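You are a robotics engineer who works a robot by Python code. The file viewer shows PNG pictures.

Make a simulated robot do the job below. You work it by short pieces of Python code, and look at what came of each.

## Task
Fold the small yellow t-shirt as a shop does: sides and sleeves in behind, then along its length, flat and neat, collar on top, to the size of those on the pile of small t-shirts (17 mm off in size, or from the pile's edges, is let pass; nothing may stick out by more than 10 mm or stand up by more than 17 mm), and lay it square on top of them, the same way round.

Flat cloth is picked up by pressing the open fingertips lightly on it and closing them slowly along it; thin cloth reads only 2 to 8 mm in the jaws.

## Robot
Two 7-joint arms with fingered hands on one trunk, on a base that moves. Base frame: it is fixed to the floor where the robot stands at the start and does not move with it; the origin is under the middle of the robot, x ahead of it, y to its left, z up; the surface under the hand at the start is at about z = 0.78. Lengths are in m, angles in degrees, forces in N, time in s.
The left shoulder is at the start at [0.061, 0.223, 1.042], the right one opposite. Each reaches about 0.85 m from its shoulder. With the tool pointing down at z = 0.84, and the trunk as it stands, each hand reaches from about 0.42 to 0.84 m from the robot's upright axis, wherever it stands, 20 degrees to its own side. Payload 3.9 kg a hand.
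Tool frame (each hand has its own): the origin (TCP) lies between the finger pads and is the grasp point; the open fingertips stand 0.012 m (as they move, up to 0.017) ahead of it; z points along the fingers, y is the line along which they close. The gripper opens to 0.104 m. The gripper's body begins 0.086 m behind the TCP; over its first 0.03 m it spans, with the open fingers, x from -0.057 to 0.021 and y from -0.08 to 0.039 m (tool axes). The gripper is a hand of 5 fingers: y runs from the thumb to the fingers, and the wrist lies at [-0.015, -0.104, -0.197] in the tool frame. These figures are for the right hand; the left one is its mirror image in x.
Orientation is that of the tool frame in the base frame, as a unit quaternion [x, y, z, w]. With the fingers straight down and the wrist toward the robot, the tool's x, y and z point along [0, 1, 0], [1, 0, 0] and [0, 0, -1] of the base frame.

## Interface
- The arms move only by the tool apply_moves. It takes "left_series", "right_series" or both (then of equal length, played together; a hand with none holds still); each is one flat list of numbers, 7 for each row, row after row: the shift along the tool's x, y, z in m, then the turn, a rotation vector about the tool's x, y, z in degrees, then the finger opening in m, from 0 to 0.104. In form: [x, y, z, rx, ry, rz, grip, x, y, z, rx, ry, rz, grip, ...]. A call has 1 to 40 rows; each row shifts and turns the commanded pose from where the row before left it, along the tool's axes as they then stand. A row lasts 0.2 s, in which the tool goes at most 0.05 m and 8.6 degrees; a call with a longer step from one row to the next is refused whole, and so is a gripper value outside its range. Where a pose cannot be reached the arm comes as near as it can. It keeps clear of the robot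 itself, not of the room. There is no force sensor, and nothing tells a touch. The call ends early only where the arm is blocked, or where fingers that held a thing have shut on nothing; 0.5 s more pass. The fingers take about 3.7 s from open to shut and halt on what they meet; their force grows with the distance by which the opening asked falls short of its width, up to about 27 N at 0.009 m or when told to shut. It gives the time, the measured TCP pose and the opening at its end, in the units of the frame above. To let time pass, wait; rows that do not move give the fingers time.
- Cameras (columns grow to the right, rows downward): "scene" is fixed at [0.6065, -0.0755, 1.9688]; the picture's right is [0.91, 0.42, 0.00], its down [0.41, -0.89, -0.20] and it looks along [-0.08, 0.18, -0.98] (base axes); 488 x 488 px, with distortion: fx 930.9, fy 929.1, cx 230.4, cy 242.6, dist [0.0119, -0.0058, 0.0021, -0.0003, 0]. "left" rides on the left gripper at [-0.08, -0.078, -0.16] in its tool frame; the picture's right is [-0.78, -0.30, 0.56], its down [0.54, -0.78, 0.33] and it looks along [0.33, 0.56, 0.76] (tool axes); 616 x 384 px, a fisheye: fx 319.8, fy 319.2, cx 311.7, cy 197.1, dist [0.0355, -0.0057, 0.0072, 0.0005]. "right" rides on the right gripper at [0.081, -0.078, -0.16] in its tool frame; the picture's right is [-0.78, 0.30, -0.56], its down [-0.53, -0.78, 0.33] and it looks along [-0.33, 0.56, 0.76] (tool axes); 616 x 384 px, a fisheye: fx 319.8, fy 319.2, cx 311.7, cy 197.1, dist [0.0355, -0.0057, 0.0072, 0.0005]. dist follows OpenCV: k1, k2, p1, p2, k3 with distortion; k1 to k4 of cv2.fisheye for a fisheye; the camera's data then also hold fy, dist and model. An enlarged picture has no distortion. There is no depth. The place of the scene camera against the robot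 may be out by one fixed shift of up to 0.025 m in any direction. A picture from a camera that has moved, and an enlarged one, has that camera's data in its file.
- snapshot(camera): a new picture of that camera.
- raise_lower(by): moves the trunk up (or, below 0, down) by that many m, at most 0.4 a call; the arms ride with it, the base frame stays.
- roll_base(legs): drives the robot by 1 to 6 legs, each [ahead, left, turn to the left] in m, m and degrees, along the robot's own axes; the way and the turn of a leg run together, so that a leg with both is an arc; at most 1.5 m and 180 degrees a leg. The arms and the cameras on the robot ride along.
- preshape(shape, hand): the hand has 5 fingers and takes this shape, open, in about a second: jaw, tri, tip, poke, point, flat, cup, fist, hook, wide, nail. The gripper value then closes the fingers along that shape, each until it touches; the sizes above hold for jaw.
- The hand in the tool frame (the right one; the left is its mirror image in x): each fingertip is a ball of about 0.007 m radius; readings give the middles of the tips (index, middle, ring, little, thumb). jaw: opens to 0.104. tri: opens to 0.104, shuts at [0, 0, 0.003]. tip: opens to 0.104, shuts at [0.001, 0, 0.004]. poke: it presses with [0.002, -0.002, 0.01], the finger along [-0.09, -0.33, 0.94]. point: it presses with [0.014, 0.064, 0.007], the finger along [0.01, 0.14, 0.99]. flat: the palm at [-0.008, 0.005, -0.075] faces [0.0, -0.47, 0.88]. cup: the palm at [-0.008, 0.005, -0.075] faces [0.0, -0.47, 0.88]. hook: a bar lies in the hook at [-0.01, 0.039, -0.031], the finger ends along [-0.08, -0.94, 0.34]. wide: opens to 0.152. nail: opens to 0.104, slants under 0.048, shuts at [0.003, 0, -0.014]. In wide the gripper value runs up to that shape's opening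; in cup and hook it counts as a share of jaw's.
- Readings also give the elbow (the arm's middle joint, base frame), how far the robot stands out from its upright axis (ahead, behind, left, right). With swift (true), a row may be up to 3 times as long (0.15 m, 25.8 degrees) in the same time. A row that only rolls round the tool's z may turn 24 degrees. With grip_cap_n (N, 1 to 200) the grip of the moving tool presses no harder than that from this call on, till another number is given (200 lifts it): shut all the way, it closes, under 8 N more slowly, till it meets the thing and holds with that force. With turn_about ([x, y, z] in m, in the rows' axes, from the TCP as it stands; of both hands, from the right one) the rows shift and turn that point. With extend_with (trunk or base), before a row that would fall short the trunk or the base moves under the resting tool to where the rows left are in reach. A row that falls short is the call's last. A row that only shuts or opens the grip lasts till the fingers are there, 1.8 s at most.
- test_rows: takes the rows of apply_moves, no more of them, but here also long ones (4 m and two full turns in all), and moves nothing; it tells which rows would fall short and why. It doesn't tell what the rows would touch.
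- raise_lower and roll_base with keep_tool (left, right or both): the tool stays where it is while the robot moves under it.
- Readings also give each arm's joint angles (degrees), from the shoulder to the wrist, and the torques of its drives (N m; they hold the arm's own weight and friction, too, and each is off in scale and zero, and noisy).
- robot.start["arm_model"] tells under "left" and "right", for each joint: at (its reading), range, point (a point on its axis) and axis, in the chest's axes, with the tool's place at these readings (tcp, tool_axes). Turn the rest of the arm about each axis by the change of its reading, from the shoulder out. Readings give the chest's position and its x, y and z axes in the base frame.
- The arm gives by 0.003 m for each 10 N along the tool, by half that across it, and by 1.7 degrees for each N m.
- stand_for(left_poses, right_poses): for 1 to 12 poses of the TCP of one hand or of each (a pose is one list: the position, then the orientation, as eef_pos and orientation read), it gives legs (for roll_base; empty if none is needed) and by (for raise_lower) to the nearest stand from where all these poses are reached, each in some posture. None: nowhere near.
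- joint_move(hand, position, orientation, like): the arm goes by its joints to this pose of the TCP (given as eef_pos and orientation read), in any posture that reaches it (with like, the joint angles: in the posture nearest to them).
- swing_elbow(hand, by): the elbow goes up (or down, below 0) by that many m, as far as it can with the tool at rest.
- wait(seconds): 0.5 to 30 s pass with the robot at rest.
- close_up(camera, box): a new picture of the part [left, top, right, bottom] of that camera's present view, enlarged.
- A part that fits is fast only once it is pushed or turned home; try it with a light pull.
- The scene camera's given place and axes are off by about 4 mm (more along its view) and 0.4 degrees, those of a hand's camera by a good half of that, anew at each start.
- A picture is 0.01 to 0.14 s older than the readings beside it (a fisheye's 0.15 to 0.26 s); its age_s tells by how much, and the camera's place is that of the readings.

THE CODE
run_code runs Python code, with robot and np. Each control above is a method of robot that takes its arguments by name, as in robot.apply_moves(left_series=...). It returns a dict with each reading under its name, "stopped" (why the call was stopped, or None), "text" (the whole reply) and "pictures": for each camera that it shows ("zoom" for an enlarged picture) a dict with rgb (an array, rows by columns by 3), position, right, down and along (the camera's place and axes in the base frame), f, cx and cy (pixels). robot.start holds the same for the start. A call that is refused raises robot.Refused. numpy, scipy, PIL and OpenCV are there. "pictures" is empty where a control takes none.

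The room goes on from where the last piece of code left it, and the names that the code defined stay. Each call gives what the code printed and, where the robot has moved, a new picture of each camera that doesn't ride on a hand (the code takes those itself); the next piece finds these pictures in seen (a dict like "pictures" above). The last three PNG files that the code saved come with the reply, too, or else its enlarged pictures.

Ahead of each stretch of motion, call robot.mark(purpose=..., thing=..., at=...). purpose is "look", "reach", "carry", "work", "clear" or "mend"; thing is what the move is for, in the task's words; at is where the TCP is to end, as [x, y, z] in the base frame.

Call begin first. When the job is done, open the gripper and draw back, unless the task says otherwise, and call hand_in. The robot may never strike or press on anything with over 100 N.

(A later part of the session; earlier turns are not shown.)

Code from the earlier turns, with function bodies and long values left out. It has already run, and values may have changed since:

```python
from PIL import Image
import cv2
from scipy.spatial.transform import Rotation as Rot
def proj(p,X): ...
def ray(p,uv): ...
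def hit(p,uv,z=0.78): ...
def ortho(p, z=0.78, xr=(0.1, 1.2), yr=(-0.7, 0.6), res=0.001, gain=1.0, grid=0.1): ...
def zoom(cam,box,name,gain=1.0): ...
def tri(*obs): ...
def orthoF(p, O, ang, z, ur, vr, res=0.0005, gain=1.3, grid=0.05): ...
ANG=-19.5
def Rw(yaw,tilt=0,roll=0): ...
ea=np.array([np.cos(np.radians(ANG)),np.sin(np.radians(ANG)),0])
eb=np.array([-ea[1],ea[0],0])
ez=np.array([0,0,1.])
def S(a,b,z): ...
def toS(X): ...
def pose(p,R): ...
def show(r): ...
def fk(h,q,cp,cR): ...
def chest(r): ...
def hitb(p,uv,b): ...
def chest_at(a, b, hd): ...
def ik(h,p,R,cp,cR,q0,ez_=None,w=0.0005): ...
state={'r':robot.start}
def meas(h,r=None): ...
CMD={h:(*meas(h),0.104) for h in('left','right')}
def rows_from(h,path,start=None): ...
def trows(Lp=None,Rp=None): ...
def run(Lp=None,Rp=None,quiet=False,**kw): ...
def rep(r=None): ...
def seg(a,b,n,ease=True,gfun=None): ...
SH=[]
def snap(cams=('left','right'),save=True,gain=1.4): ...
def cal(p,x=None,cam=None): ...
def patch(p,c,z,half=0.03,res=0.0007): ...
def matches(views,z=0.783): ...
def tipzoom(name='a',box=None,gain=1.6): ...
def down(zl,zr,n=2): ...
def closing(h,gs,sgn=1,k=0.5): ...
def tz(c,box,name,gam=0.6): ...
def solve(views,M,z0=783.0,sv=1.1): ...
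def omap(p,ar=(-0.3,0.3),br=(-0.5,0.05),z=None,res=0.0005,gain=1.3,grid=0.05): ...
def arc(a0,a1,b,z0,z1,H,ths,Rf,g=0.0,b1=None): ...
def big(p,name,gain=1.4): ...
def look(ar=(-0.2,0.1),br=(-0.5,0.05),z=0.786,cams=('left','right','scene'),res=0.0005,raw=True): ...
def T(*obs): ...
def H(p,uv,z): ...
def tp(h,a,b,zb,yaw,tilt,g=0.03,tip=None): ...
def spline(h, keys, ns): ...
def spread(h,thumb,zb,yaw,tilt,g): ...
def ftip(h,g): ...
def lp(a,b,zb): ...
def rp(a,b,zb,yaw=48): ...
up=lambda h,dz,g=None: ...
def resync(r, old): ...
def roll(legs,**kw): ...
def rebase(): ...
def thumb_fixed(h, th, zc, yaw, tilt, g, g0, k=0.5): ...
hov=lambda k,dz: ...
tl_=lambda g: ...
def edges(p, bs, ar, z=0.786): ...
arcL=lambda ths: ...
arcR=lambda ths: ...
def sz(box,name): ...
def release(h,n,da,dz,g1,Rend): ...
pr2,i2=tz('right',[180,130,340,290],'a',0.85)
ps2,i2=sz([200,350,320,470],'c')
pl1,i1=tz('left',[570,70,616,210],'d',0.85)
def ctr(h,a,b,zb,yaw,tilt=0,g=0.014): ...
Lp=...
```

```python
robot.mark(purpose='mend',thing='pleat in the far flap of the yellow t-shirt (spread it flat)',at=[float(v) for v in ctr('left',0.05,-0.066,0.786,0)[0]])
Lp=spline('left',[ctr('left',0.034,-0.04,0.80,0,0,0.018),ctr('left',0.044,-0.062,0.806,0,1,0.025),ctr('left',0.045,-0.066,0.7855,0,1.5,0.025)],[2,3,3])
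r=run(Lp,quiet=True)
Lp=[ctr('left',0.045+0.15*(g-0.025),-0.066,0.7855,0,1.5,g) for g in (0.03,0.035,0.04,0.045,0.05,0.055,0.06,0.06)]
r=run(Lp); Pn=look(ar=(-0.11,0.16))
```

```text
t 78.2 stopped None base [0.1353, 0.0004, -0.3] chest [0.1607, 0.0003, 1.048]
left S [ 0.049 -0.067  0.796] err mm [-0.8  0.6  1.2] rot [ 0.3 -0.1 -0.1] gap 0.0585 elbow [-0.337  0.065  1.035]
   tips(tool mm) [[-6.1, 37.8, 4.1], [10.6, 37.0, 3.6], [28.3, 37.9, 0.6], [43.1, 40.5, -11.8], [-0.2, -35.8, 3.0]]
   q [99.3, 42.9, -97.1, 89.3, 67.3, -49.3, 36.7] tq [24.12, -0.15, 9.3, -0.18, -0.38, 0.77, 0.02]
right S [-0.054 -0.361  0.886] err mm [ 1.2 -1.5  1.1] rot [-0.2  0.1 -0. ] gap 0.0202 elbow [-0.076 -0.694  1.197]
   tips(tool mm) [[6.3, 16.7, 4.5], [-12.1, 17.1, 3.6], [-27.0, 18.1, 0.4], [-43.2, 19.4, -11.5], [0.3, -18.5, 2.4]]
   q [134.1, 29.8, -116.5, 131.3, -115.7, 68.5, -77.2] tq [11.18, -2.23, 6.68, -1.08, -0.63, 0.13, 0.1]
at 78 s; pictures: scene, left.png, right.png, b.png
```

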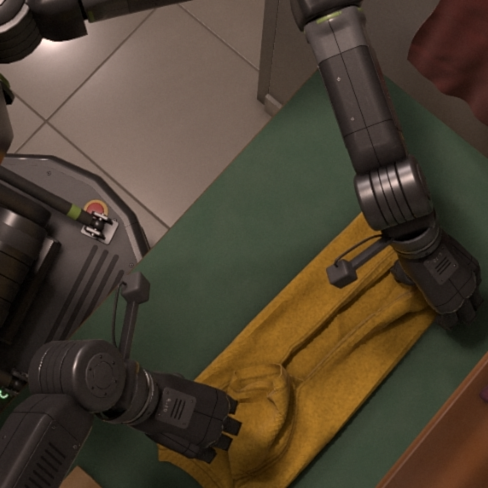

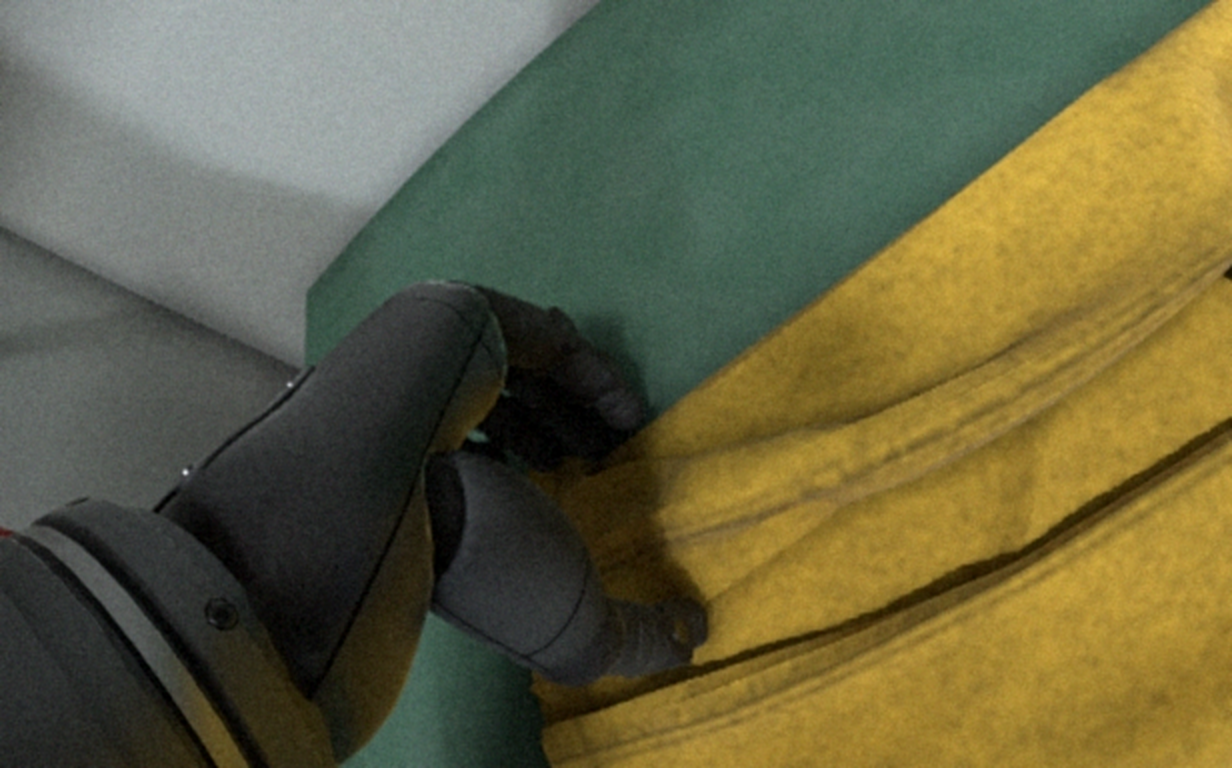

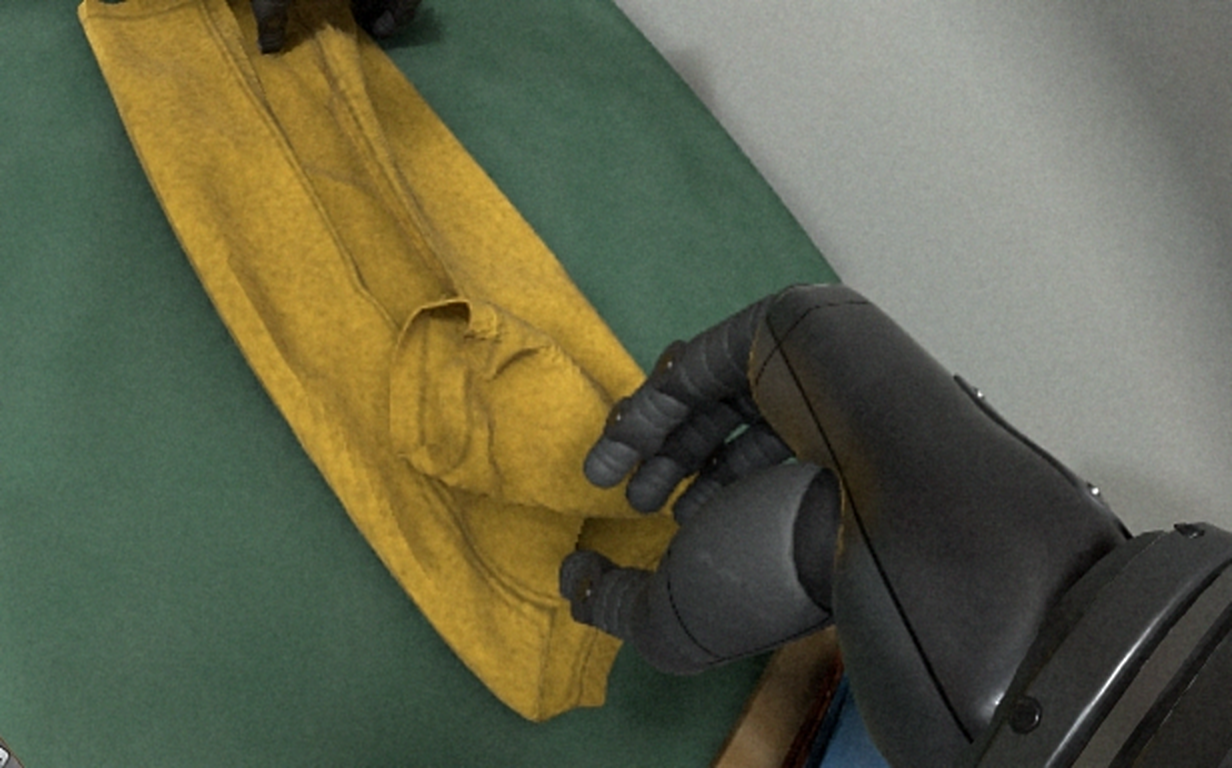

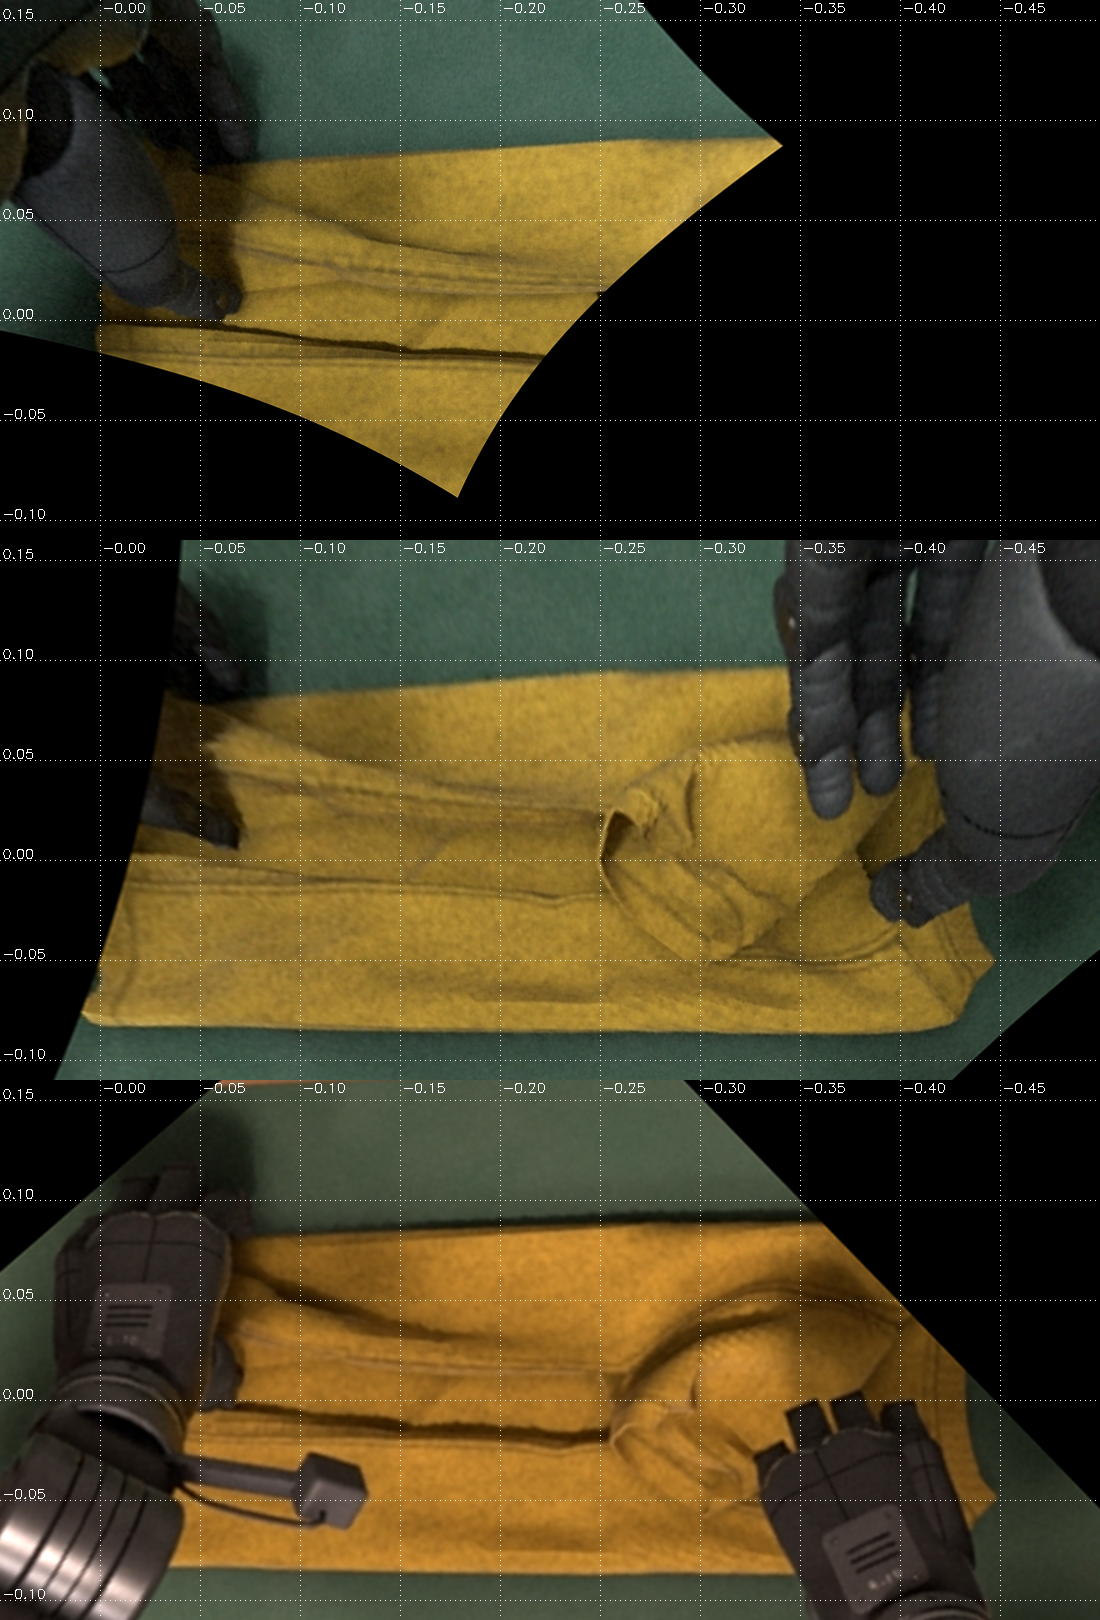

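```python
robot.mark(purpose='work',thing='smooth the far sleeve of the yellow t-shirt flat',at=[float(v) for v in ctr('right',-0.048,-0.333,0.787,20)[0]])
def lp(a,b,zb): return tp('left',a,b,zb,-62,-4,0.014,tip=ftip('left',0.014))
p,R,g=CMD['left']
Lp=spline('left',[(p+0.018*ez,R,0.06),lp(0.052,-0.215,0.83),lp(0.054,-0.226,0.7845),lp(0.061,-0.226,0.7842)],[2,9,4,2])
Rp=spline('right',[ctr('right',-0.03,-0.33,0.86,20),ctr('right',-0.022,-0.314,0.835,20),ctr('right',-0.022,-0.314,0.7872,20)],[9,4,4])
r=robot.test_rows(left_series=rows_from('left',Lp),right_series=rows_from('right',Rp)); print(r['text'][:200])
if r['text'].startswith('every'):
    r=run(Lp,Rp,quiet=True)
    r=run(None,spline('right',[ctr('right',-0.046,-0.334,0.7868,20)],[6])); Pn=look(ar=(-0.11,0.16))
```

```text
every row is in reach
left fingertips at the last pose, as now bent (base frame): [[0.724, 0.001, 0.79], [0.741, 0.003, 0.79], [0.758, 0.004, 0.793], [0.773, 0.004, 0.805], [0.719, 0.075, 0.796]]
righ
t 84.0 stopped None base [0.1353, 0.0004, -0.3] chest [0.1607, 0.0002, 1.0475]
left S [ 0.052 -0.215  0.797] err mm [-0.9  0.   1.9] rot [ 0.1 -0.   0. ] gap 0.0148 elbow [-0.256 -0.005  1.011]
   tips(tool mm) [[-6.0, 13.3, 3.8], [11.3, 13.7, 3.9], [28.6, 15.0, 1.0], [43.5, 17.1, -11.9], [-0.5, -14.9, 3.0]]
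   q [94.6, 23.9, -87.2, 71.1, 105.0, -62.1, -39.5] tq [24.25, -0.16, 7.12, -0.13, 0.14, 0.92, 0.01]
right S [-0.045 -0.333  0.798] err mm [ 1.4 -1.2  1.7] rot [-0.2  0.2  0.1] gap 0.0115 elbow [-0.048 -0.632  1.146]
   tips(tool mm) [[6.5, 13.5, 4.4], [-10.9, 13.6, 3.7], [-26.6, 15.2, -0.4], [-41.8, 16.9, -11.9], [-0.6, -14.9, 3.0]]
   q [121.8, 20.5, -121.2, 123.1, -124.7, 69.2, -67.1] tq [11.22, -1.18, 5.9, 0.24, -0.14, 0.11, 0.01]
at 84 s; pictures: scene, left.png, right.png, b.png
```

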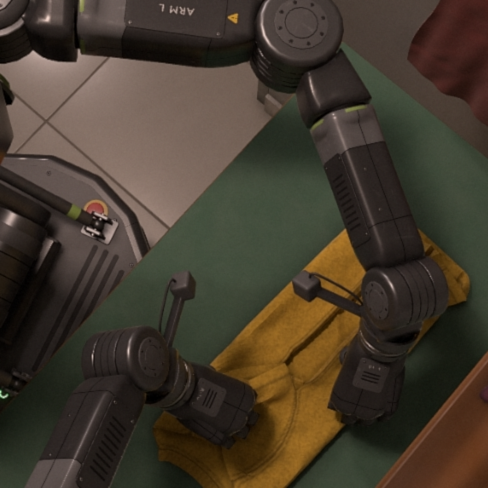

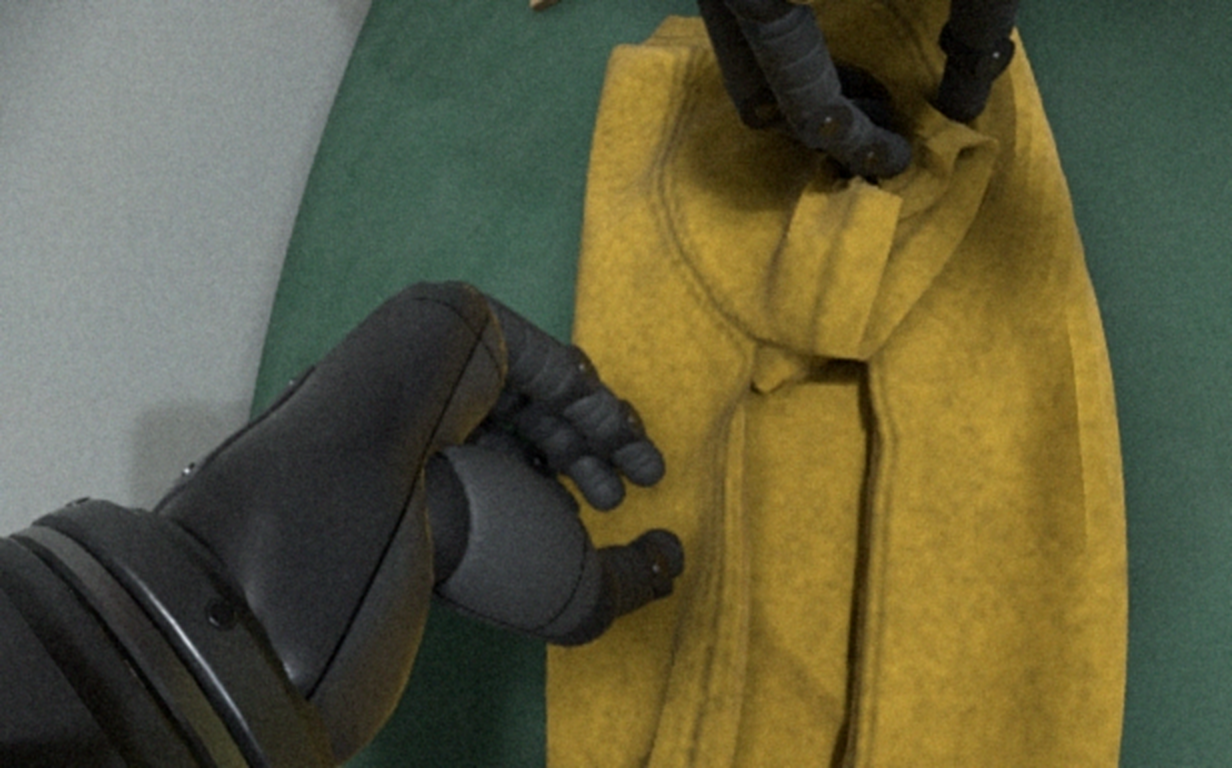

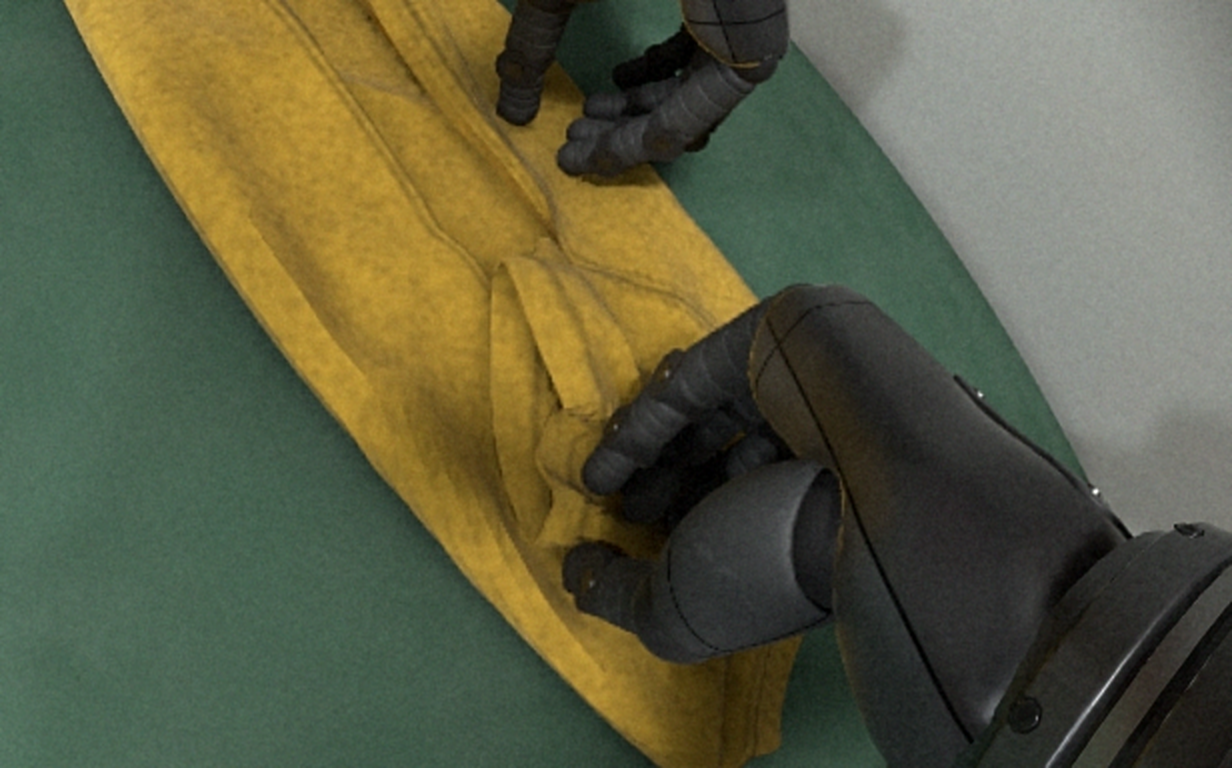

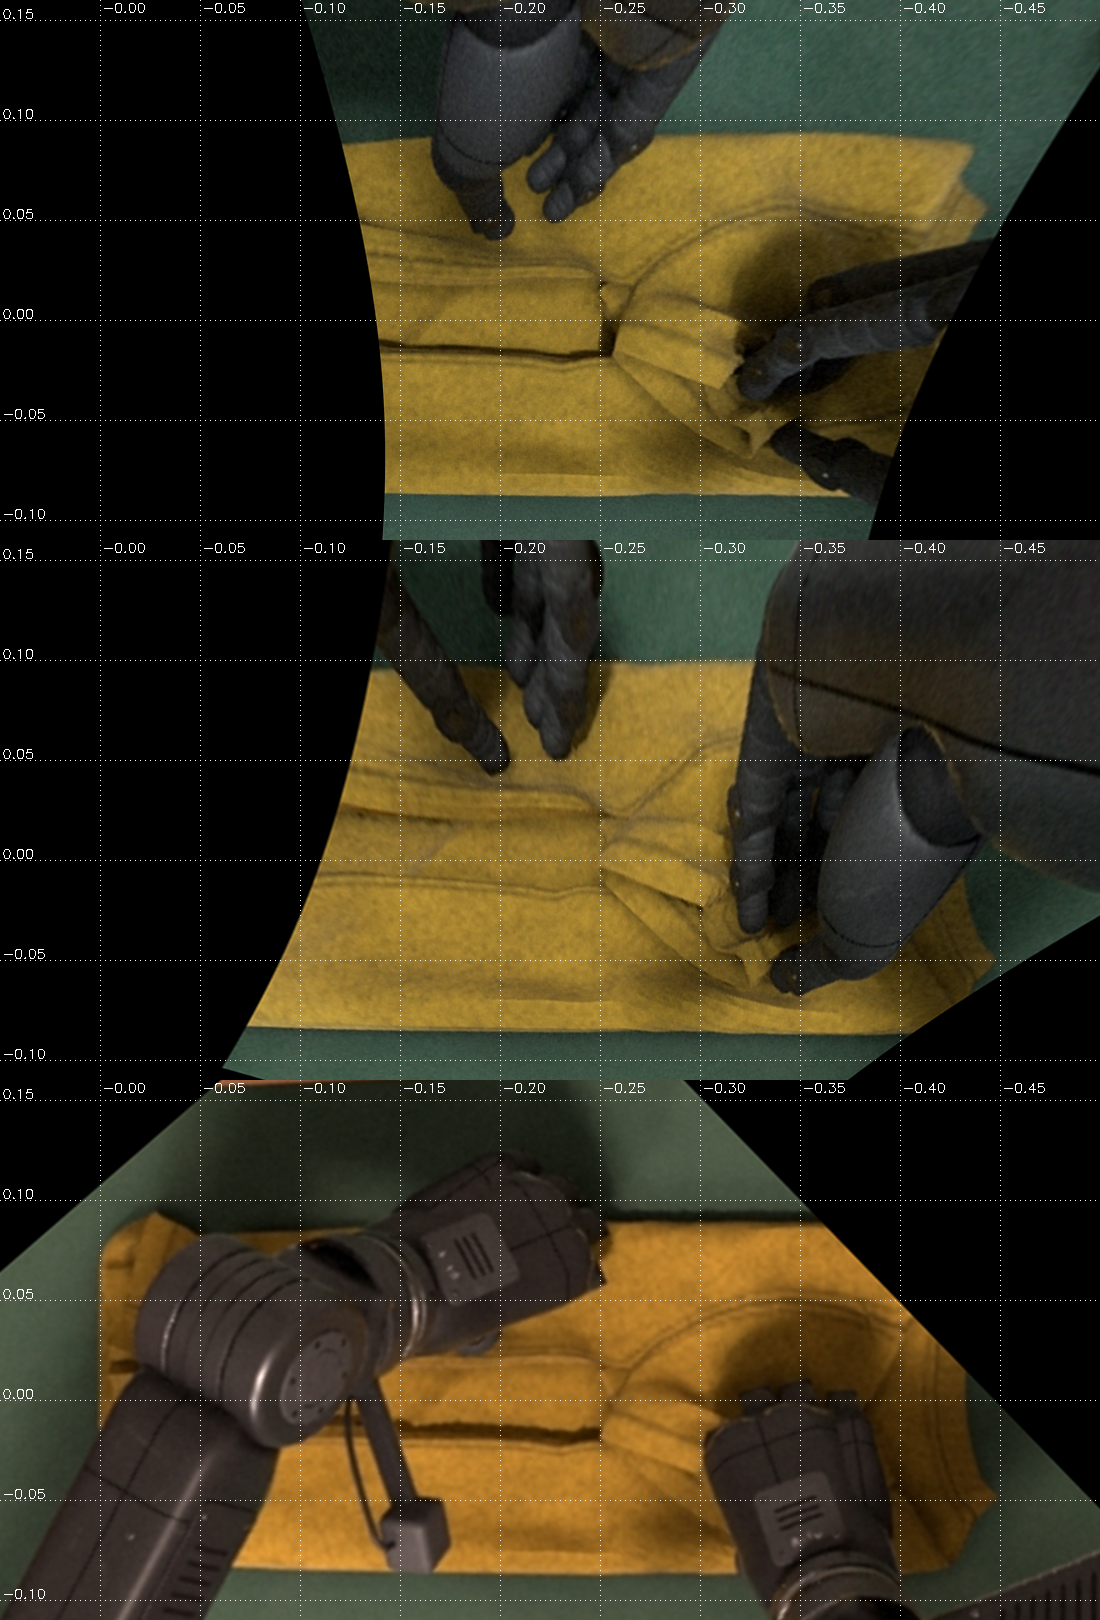

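```python
Lp=spline('left',[up('left',0.02),(S(0.0,-0.15,0.88),Rw(ANG-35,0),0.03)],[2,6])
Rp=spline('right',[up('right',0.02),(S(-0.03,-0.40,0.89),Rw(ANG+35,0),0.03)],[2,6])
robot.mark(purpose='clear',thing='far sleeve of the yellow t-shirt',at=[float(v) for v in Rp[-1][0]])
r=run(Lp,Rp); Pn=look(ar=(-0.11,0.13))
```

```text
t 86.1 stopped None base [0.1353, 0.0004, -0.3] chest [0.1598, -0.0002, 1.0486]
left S [-0.001 -0.151  0.881] err mm [-0.9 -0.7  1.3] rot [0.1 0.3 0.1] gap 0.0291 elbow [-0.343  0.068  1.064]
   tips(tool mm) [[-6.6, 23.5, 3.7], [11.3, 22.9, 4.1], [27.7, 23.4, 0.4], [43.3, 25.1, -12.4], [0.4, -22.9, 2.6]]
   q [105.3, 44.0, -90.2, 96.3, 95.1, -56.0, -2.5] tq [22.24, -0.73, 8.91, -0.87, 0.24, 0.84, -0.01]
right S [-0.029 -0.401  0.891] err mm [ 0.7 -1.4  0.6] rot [-0.   0.3 -0. ] gap 0.0286 elbow [-0.092 -0.762  1.186]
   tips(tool mm) [[5.8, 22.3, 3.9], [-11.0, 21.8, 4.0], [-26.8, 22.5, 0.3], [-42.0, 24.7, -11.7], [-0.8, -22.2, 3.2]]
   q [136.9, 42.0, -121.1, 130.1, -111.0, 57.1, -100.0] tq [10.5, -4.1, 6.62, -1.63, -0.45, -0.17, 0.06]
at 86 s; pictures: scene, left.png, right.png, b.png
```

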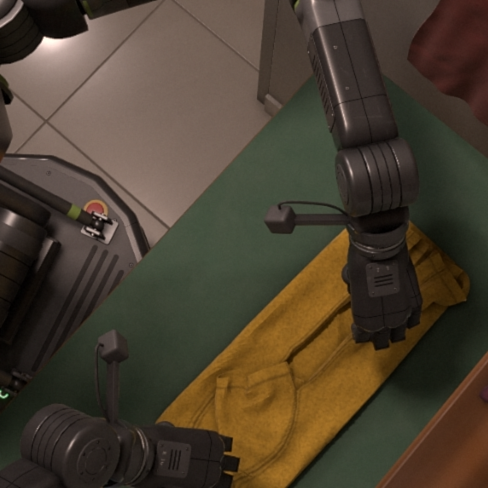

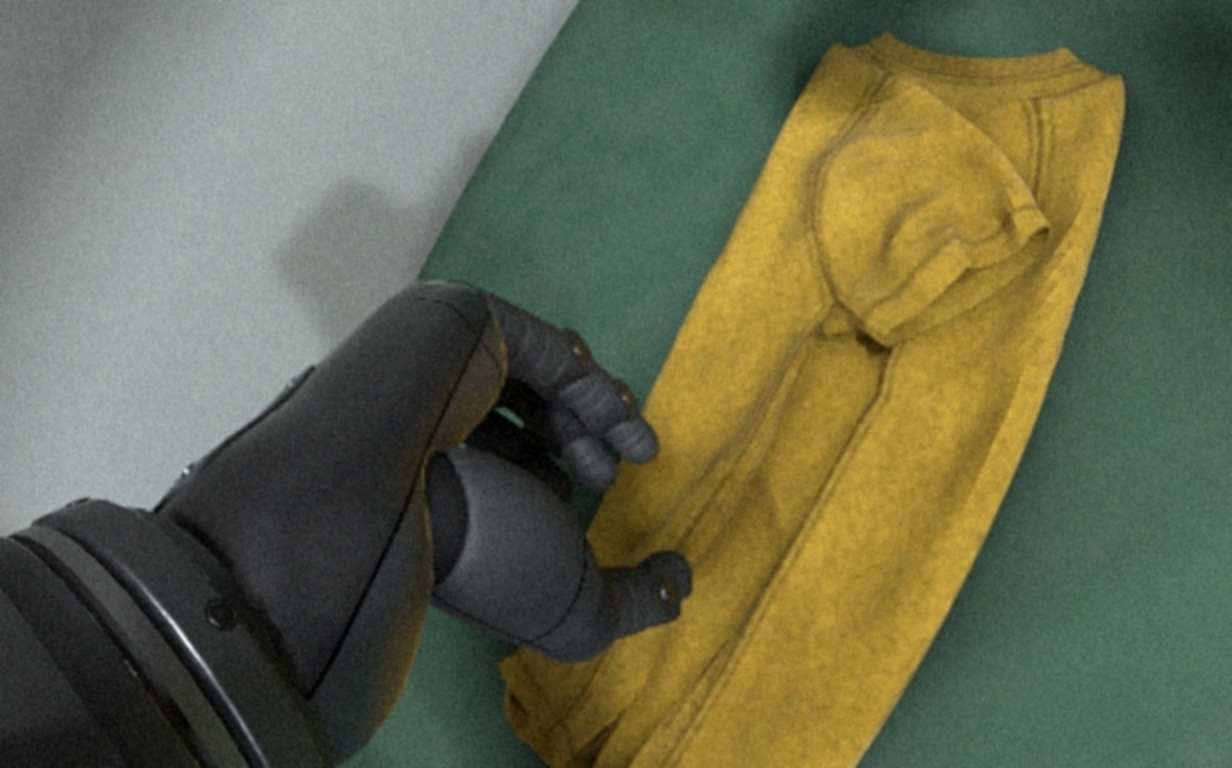

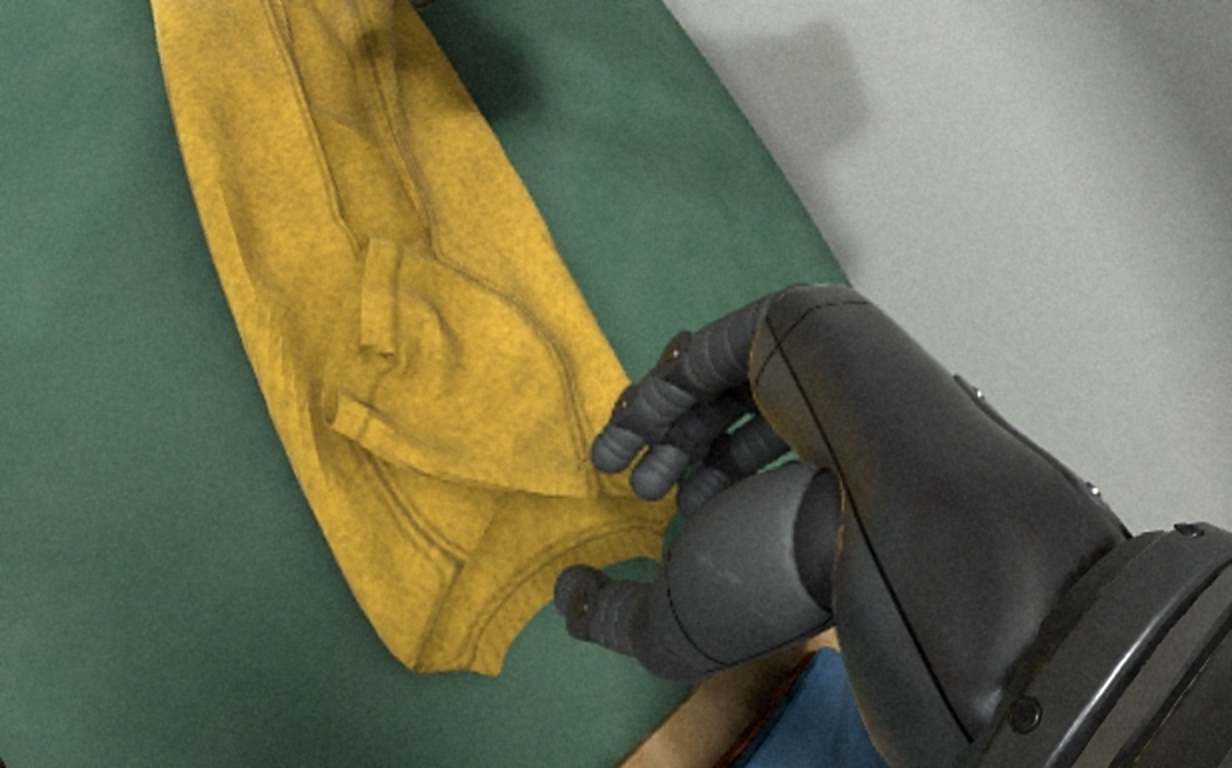

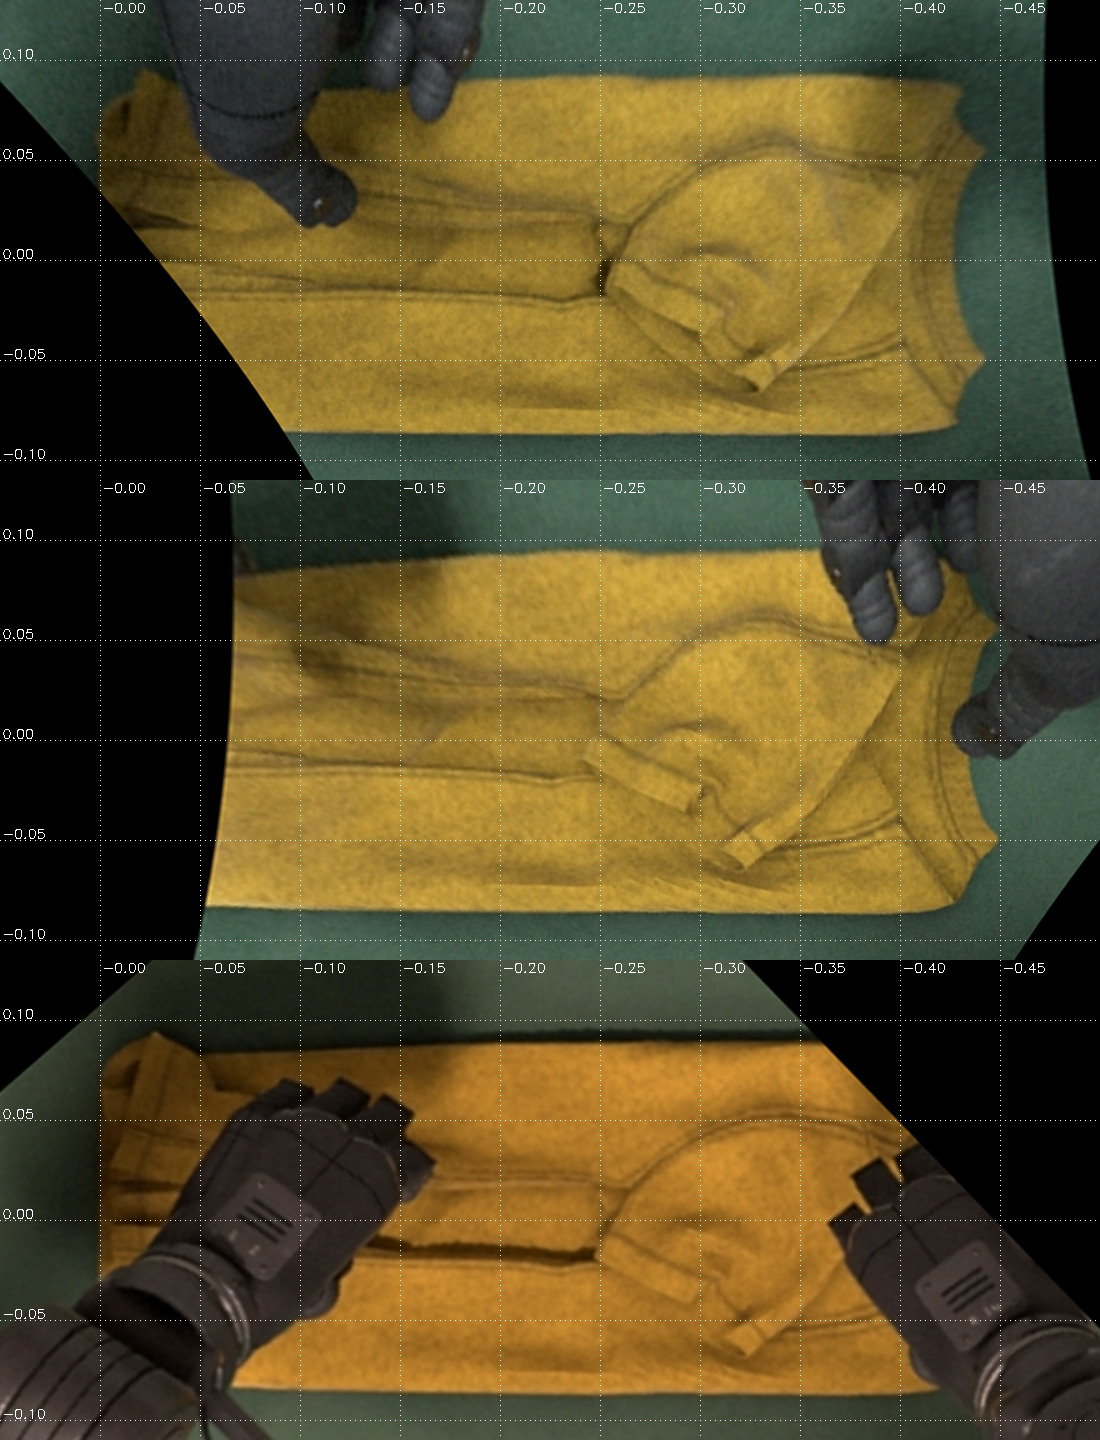

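```python
def zoom_at(c,pts,margin=4):
    p=robot.snapshot(camera=c)['pictures'][c]
    if c!='scene': p['hand']=c
    uv=proj(cal(p),np.array(pts)); Hh,Ww=p['rgb'].shape[:2]
    box=[int(max(0,uv[:,0].min()-margin)),int(max(0,uv[:,1].min()-margin)),int(min(Ww,uv[:,0].max()+margin)),int(min(Hh,uv[:,1].max()+margin))]
    z=robot.close_up(camera=c,box=box)['pictures']['zoom']
    if c!='scene': z['hand']=c
    return z
def sweep(ps_,ar,br,zs,res=0.001,win=5):
    As=np.arange(ar[1],ar[0],-res); Bs=np.arange(br[1],br[0],-res); A,B=np.meshgrid(As,Bs,indexing='ij')
    qs_=[cal(p) for p in ps_]; G=[np.log(p['rgb'][...,:2].astype(np.float32).sum(-1)+8) for p in ps_]; G=[cv2.GaussianBlur(g,(0,0),0.9) for g in G]
    C=[]
    for z in zs:
        Q=S(0,0,z)+A[...,None]*ea+B[...,None]*eb; I=[]
        for q,g in zip(qs_,G):
            uv=proj(q,Q).astype(np.float32); i=cv2.remap(g,uv[...,0],uv[...,1],cv2.INTER_LINEAR)
            i=i-cv2.GaussianBlur(i,(0,0),3); i=i/np.sqrt(cv2.GaussianBlur(i*i,(0,0),3)+1e-5); I.append(i)
        c=sum(cv2.GaussianBlur(I[i]*I[j],(0,0),win) for i in range(len(I)) for j in range(i))/(len(I)*(len(I)-1)/2); C.append(c)
    C=np.array(C); return np.array(zs)[C.argmax(0)],C.max(0),As,Bs
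def hshow(Hm,Cf,As,Bs,lo,hi,name,thr=0.25,k=3):
    im=cv2.applyColorMap((np.clip((Hm-lo)/(hi-lo),0,1)*255).astype(np.uint8),cv2.COLORMAP_TURBO)[...,::-1].copy(); im[Cf<thr]=40
    im=cv2.resize(im,None,fx=k,fy=k,interpolation=cv2.INTER_NEAREST)
    for i in range(10,len(As),20):
        for j in range(10,len(Bs),20):
            if Cf[i,j]>thr: cv2.putText(im,'%d'%round(Hm[i,j]*1000-780),(j*k-8,i*k+5),0,0.5,(255,255,255),1)
    for i in range(10,len(As),20): cv2.putText(im,'%.2f'%As[i],(0,i*k-10),0,0.35,(255,255,255),1)
    for j in range(10,len(Bs),20): cv2.putText(im,'%.2f'%Bs[j],(j*k-14,10),0,0.35,(255,255,255),1)
    Image.fromarray(im).save(name+'.png')
pts=[S(a,b,0.79) for a in(-0.09,0.09) for b in(-0.17,-0.43)]
zl,zr=zoom_at('left',pts),zoom_at('right',pts)
Hm,Cf,As,Bs=sweep([zl,zr],(-0.1,0.1),(-0.45,-0.12),np.arange(0.776,0.83,0.0007),win=4); hshow(Hm,Cf,As,Bs,0.78,0.82,'a')
ps2,i2=sz([390,210,488,330],'c')
```

```text
at 86 s; pictures: a.png, c.png
```

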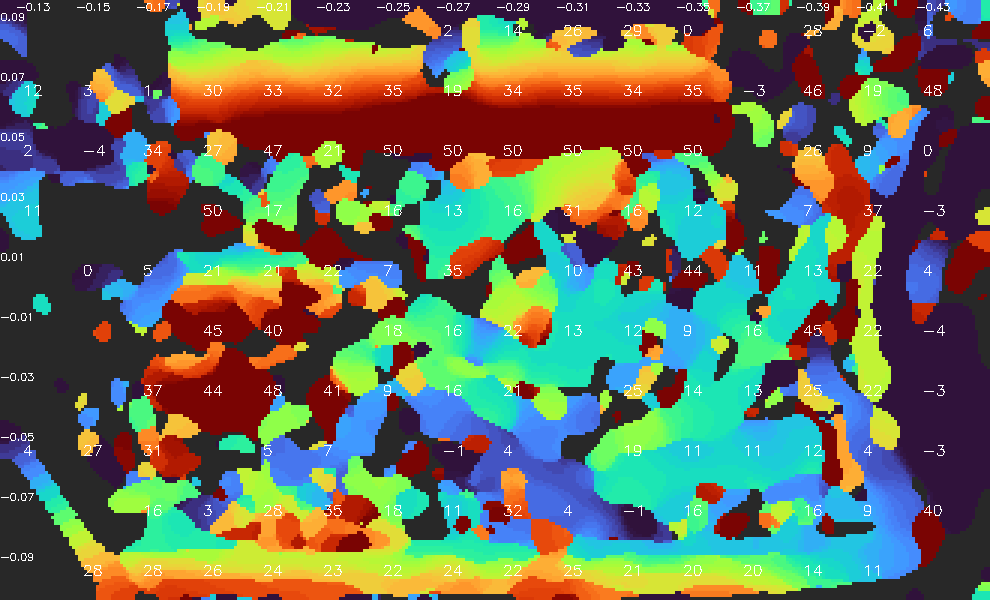

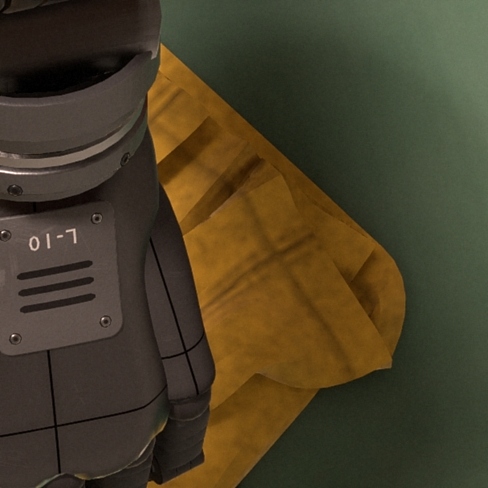

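```python
for i,s in enumerate(SH):
    if 'right' in s: print(i,toS(s['right']['tool'][0]),end=' | ')
print()
k=[i for i,s in enumerate(SH) if 'right' in s and abs(toS(s['right']['tool'][0])[0]+0.018)<0.002 and abs(s['right']['tool'][0][2]-0.867)<0.002][0]
p=cal(SH[k]['right'])
# wall plane from the table's back edge
w1=hit(cal(SH[k]['right']),[(190/2,12/2),(650/2,352/2)],0.779); print('back edge',toS(w1))
nw=np.cross(w1[1]-w1[0],ez); nw/=np.linalg.norm(nw)
def hitw(p,uv,off=0.0):
    d=ray(p,uv);o=np.array(p['position']); t=((w1[0]-o)@nw+off*np.sign(nw@ea))/(d@nw); return toS(o+d*t[:,None])
print('bracket foot, shelf underside',hitw(p,[(1187/2,212/2),(1165/2,2/2),(1231/2,130/2)],0.015))
kl=[i for i,s in enumerate(SH) if 'left' in s]
print('towel top far',T((SH[0]['left'],(330/2,158/2)),(SH[1]['left'],(122/2,222/2))),'bottom near',T((SH[1]['left'],(487/2,712/2)),(SH[0]['scene'],(408,59))))
def sweep2(p1,p2,ar,br,zs,win=4):
    best=None; c1,c2=np.array(p1['position']),np.array(p2['position']); e=c2-c1; e[2]=0; e/=np.linalg.norm(e); n=np.cross(ez,e)
    for d in np.arange(-0.005,0.0051,0.001):
        q=dict(p2); q['position']=c2+d*n
        Hm,Cf,As,Bs=sweep([p1,q],ar,br,zs[::2],res=0.001,win=win); sc=np.median(Cf)
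        if best is None or sc>best[0]: best=(sc,d)
    q=dict(p2); q['position']=c2+best[1]*n; print('shift',best)
    return sweep([p1,q],ar,br,zs,win=win)
Hm,Cf,As,Bs=sweep2(zl,zr,(-0.1,0.1),(-0.45,-0.12),np.arange(0.772,0.825,0.0006)); hshow(Hm,Cf,As,Bs,0.775,0.815,'a')
```

```text
0 [-0.015 -0.429  1.05 ] | 1 [-0.201 -0.355  0.941] | 2 [-0.213 -0.318  0.801] | 3 [-0.213 -0.318  0.801] | 4 [-0.2   -0.318  0.793] | 6 [-0.147 -0.318  0.871] | 7 [ 0.005 -0.318  0.84 ] | 8 [ 0.023 -0.318  0.804] | 9 [ 0.104 -0.341  0.901] | 10 [-0.    -0.308  0.801] | 11 [ 0.006 -0.296  0.796] | 12 [-0.014 -0.299  0.796] | 13 [-0.037 -0.385  0.865] | 14 [ 0.045 -0.336  0.796] | 15 [-0.061 -0.382  0.796] | 16 [ 0.071 -0.382  0.866] | 17 [ 0.199 -0.338  0.866] | 18 [ 0.22  -0.33   0.793] | 19 [-0.018 -0.331  0.867] | 20 [-0.033 -0.333  0.849] | 21 [-0.054 -0.361  0.886] | 22 [-0.054 -0.361  0.886] | 23 [-0.054 -0.361  0.886] | 24 [-0.045 -0.333  0.798] | 25 [-0.029 -0.401  0.891] | 
back edge [[ 0.364  0.154  0.779]
 [ 0.392 -0.408  0.779]]
bracket foot, shelf underside [[ 0.424 -0.752  1.302]
 [ 0.414 -0.552  1.414]
 [ 0.422 -0.723  1.41 ]]
towel top far (array([0.108, 0.155, 1.084]), [0.0014, 0.0014]) bottom near (array([-0.177,  0.15 ,  0.827]), [0.0004, 0.0004])
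shift (np.float32(0.5890349), np.float64(-0.002))
at 86 s; pictures: a.png
```

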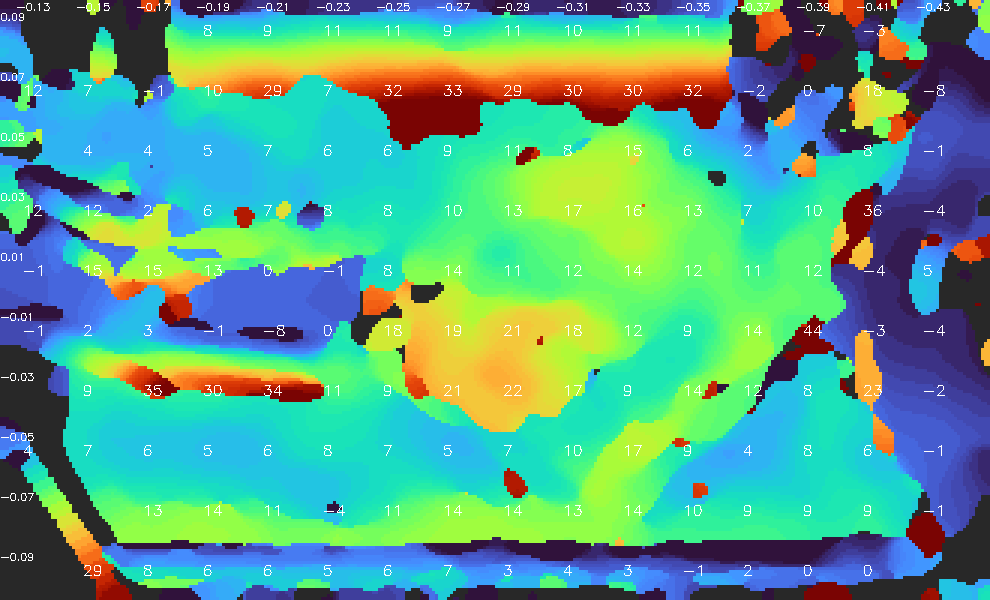

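```python
def emu(path,stand):
    x,y,h=state['r']['robot x, y, heading']; a,b,hd=stand
    Rz=Rot.from_euler('z',h-(ANG+hd),degrees=True).as_matrix(); o=S(a,b,0)
    return [(np.array([x,y,0])+Rz@(p-o),Rz@R,g) for p,R,g in path]
def Rl(h,yaw,tilt=0,lean=0):  # lean>0: top of the hand leans to its own outer side
    return Rw(ANG+yaw,tilt,-lean if h=='left' else lean)
print(Rl('left',0,0,10)@[0,0,-1]@eb, Rl('right',0,0,10)@[0,0,-1]@eb)
def flip_paths(yl,yr,lean,tilt_end=0):
    out={}
    for h,a,y in(('left',-0.078,yl),('right',0.078,yr)):
        out[h]=[(S(a,-0.03,0.86),Rl(h,y,0,lean),0.03),(S(a,-0.02,0.795),Rl(h,y,0,lean),0.03)]+[(S(a,-0.23+0.2*np.cos(t),0.80+0.17*np.sin(t)),Rl(h,y,tilt_end*t/np.pi,lean),0.0) for t in np.radians([30,60,90,120,150,175])]
    return out
def tst(pp,stand):
    r=robot.test_rows(left_series=rows_from('left',emu(pp['left'],stand)),right_series=rows_from('right',emu(pp['right'],stand)))
    return [l[:170] for l in r['text'].split('\n') if 'fingertips at' not in l]
print(toS([*state['r']['robot x, y, heading'][:2],0]))
for stand in[(-0.49,-0.44,40),(-0.47,-0.42,50),(-0.47,-0.40,60)]:
    for yl,yr,ln in[(82,98,10),(85,90,14),(65,75,14)]:
        print(stand,yl,yr,ln,tst(flip_paths(yl,yr,ln),stand))
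```

```text
0.17364817766693033 -0.17364817766693033
[-0.492 -0.446  0.   ]
(-0.49, -0.44, 40) 82 98 10 ["left hand would fall short: row 6, 7, 8 (row 6: the arm would meet the robot's body; short by 0.01 m and 0.0 degrees; no clear posture reaches the last pose from here; it", 'right hand would fall short: row 1, 2, 3, 4, 5, 6, 7, 8 (row 1: joint 7 at its end (1 is at the shoulder); short by 0.092 m and 15.0 degrees; another posture of the arm r']
(-0.49, -0.44, 40) 85 90 14 ["left hand would fall short: row 6, 7, 8 (row 6: the arm would meet the robot's body; short by 0.011 m and 0.0 degrees; no clear posture reaches the last pose from here; i", 'right hand would fall short: row 1, 2, 3, 4, 5, 6, 7, 8 (row 1: joint 7 at its end (1 is at the shoulder); short by 0.074 m and 11.0 degrees; another posture of the arm r']
(-0.49, -0.44, 40) 65 75 14 ["left hand would fall short: row 7, 8 (row 7: the arm would meet the robot's body; short by 0.047 m and 0.0 degrees; no clear posture reaches the last pose from here; it d", 'right hand would fall short: row 1, 2, 3, 4, 6, 7, 8 (row 1: joint 7 at its end (1 is at the shoulder); short by 0.024 m and 2.0 degrees; another posture of the arm reach']
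(-0.47, -0.42, 50) 82 98 10 ["left hand would fall short: row 6, 7, 8 (row 6: the arm would meet the robot's body; short by 0.091 m and 0.0 degrees; no clear posture reaches the last pose from here; i", 'right hand would fall short: row 1, 2, 3, 4, 5, 6, 7, 8 (row 1: joint 7 at its end (1 is at the shoulder); short by 0.063 m and 10.0 degrees; another posture of the arm r']
(-0.47, -0.42, 50) 85 90 14 ["left hand would fall short: row 6, 7, 8 (row 6: the arm would meet the robot's body; short by 0.08 m and 0.0 degrees; no clear posture reaches the last pose from here; it", 'right hand would fall short: row 1, 2, 3, 4, 5, 6, 7, 8 (row 1: joint 7 at its end (1 is at the shoulder); short by 0.045 m and 6.0 degrees; another posture of the arm re']
(-0.47, -0.42, 50) 65 75 14 ["left hand would fall short: row 6, 7, 8 (row 6: the arm would meet the robot's body; short by 0.033 m and 0.0 degrees; no clear posture reaches the last pose from here; i", 'right hand would fall short: row 6, 7, 8 (row 6: joint 7 at its end (1 is at the shoulder); short by 0.009 m and 1.0 degrees; another posture of the arm reaches the last ']
(-0.47, -0.4, 60) 82 98 10 ["left hand would fall short: row 5, 6, 7, 8 (row 5: the arm would meet the robot's body; short by 0.08 m and 0.0 degrees; no clear posture reaches the last pose from here;", 'right hand would fall short: row 1, 2, 3, 4, 5, 6, 7, 8 (row 1: joint 7 at its end (1 is at the shoulder); short by 0.064 m and 6.0 degrees; another posture of the arm re']
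(-0.47, -0.4, 60) 85 90 14 ["left hand would fall short: row 5, 6, 7, 8 (row 5: the arm would meet the robot's body; short by 0.068 m and 0.0 degrees; no clear posture reaches the last pose from here", 'right hand would fall short: row 1, 2, 3, 4, 5, 6, 7, 8 (row 1: joint 7 at its end (1 is at the shoulder); short by 0.036 m and 4.0 degrees; another posture of the arm re']
(-0.47, -0.4, 60) 65 75 14 ["left hand would fall short: row 5, 6, 7, 8 (row 5: the arm would meet the robot's body; short by 0.011 m and 0.0 degrees; no clear posture reaches the last pose from here", 'right hand would fall short: row 6, 7, 8 (row 6: joint 1, 7 at its end (1 is at the shoulder); short by 0.046 m and 0.0 degrees; another posture of the arm reaches the la']
at 86 s; pictures: scene
```

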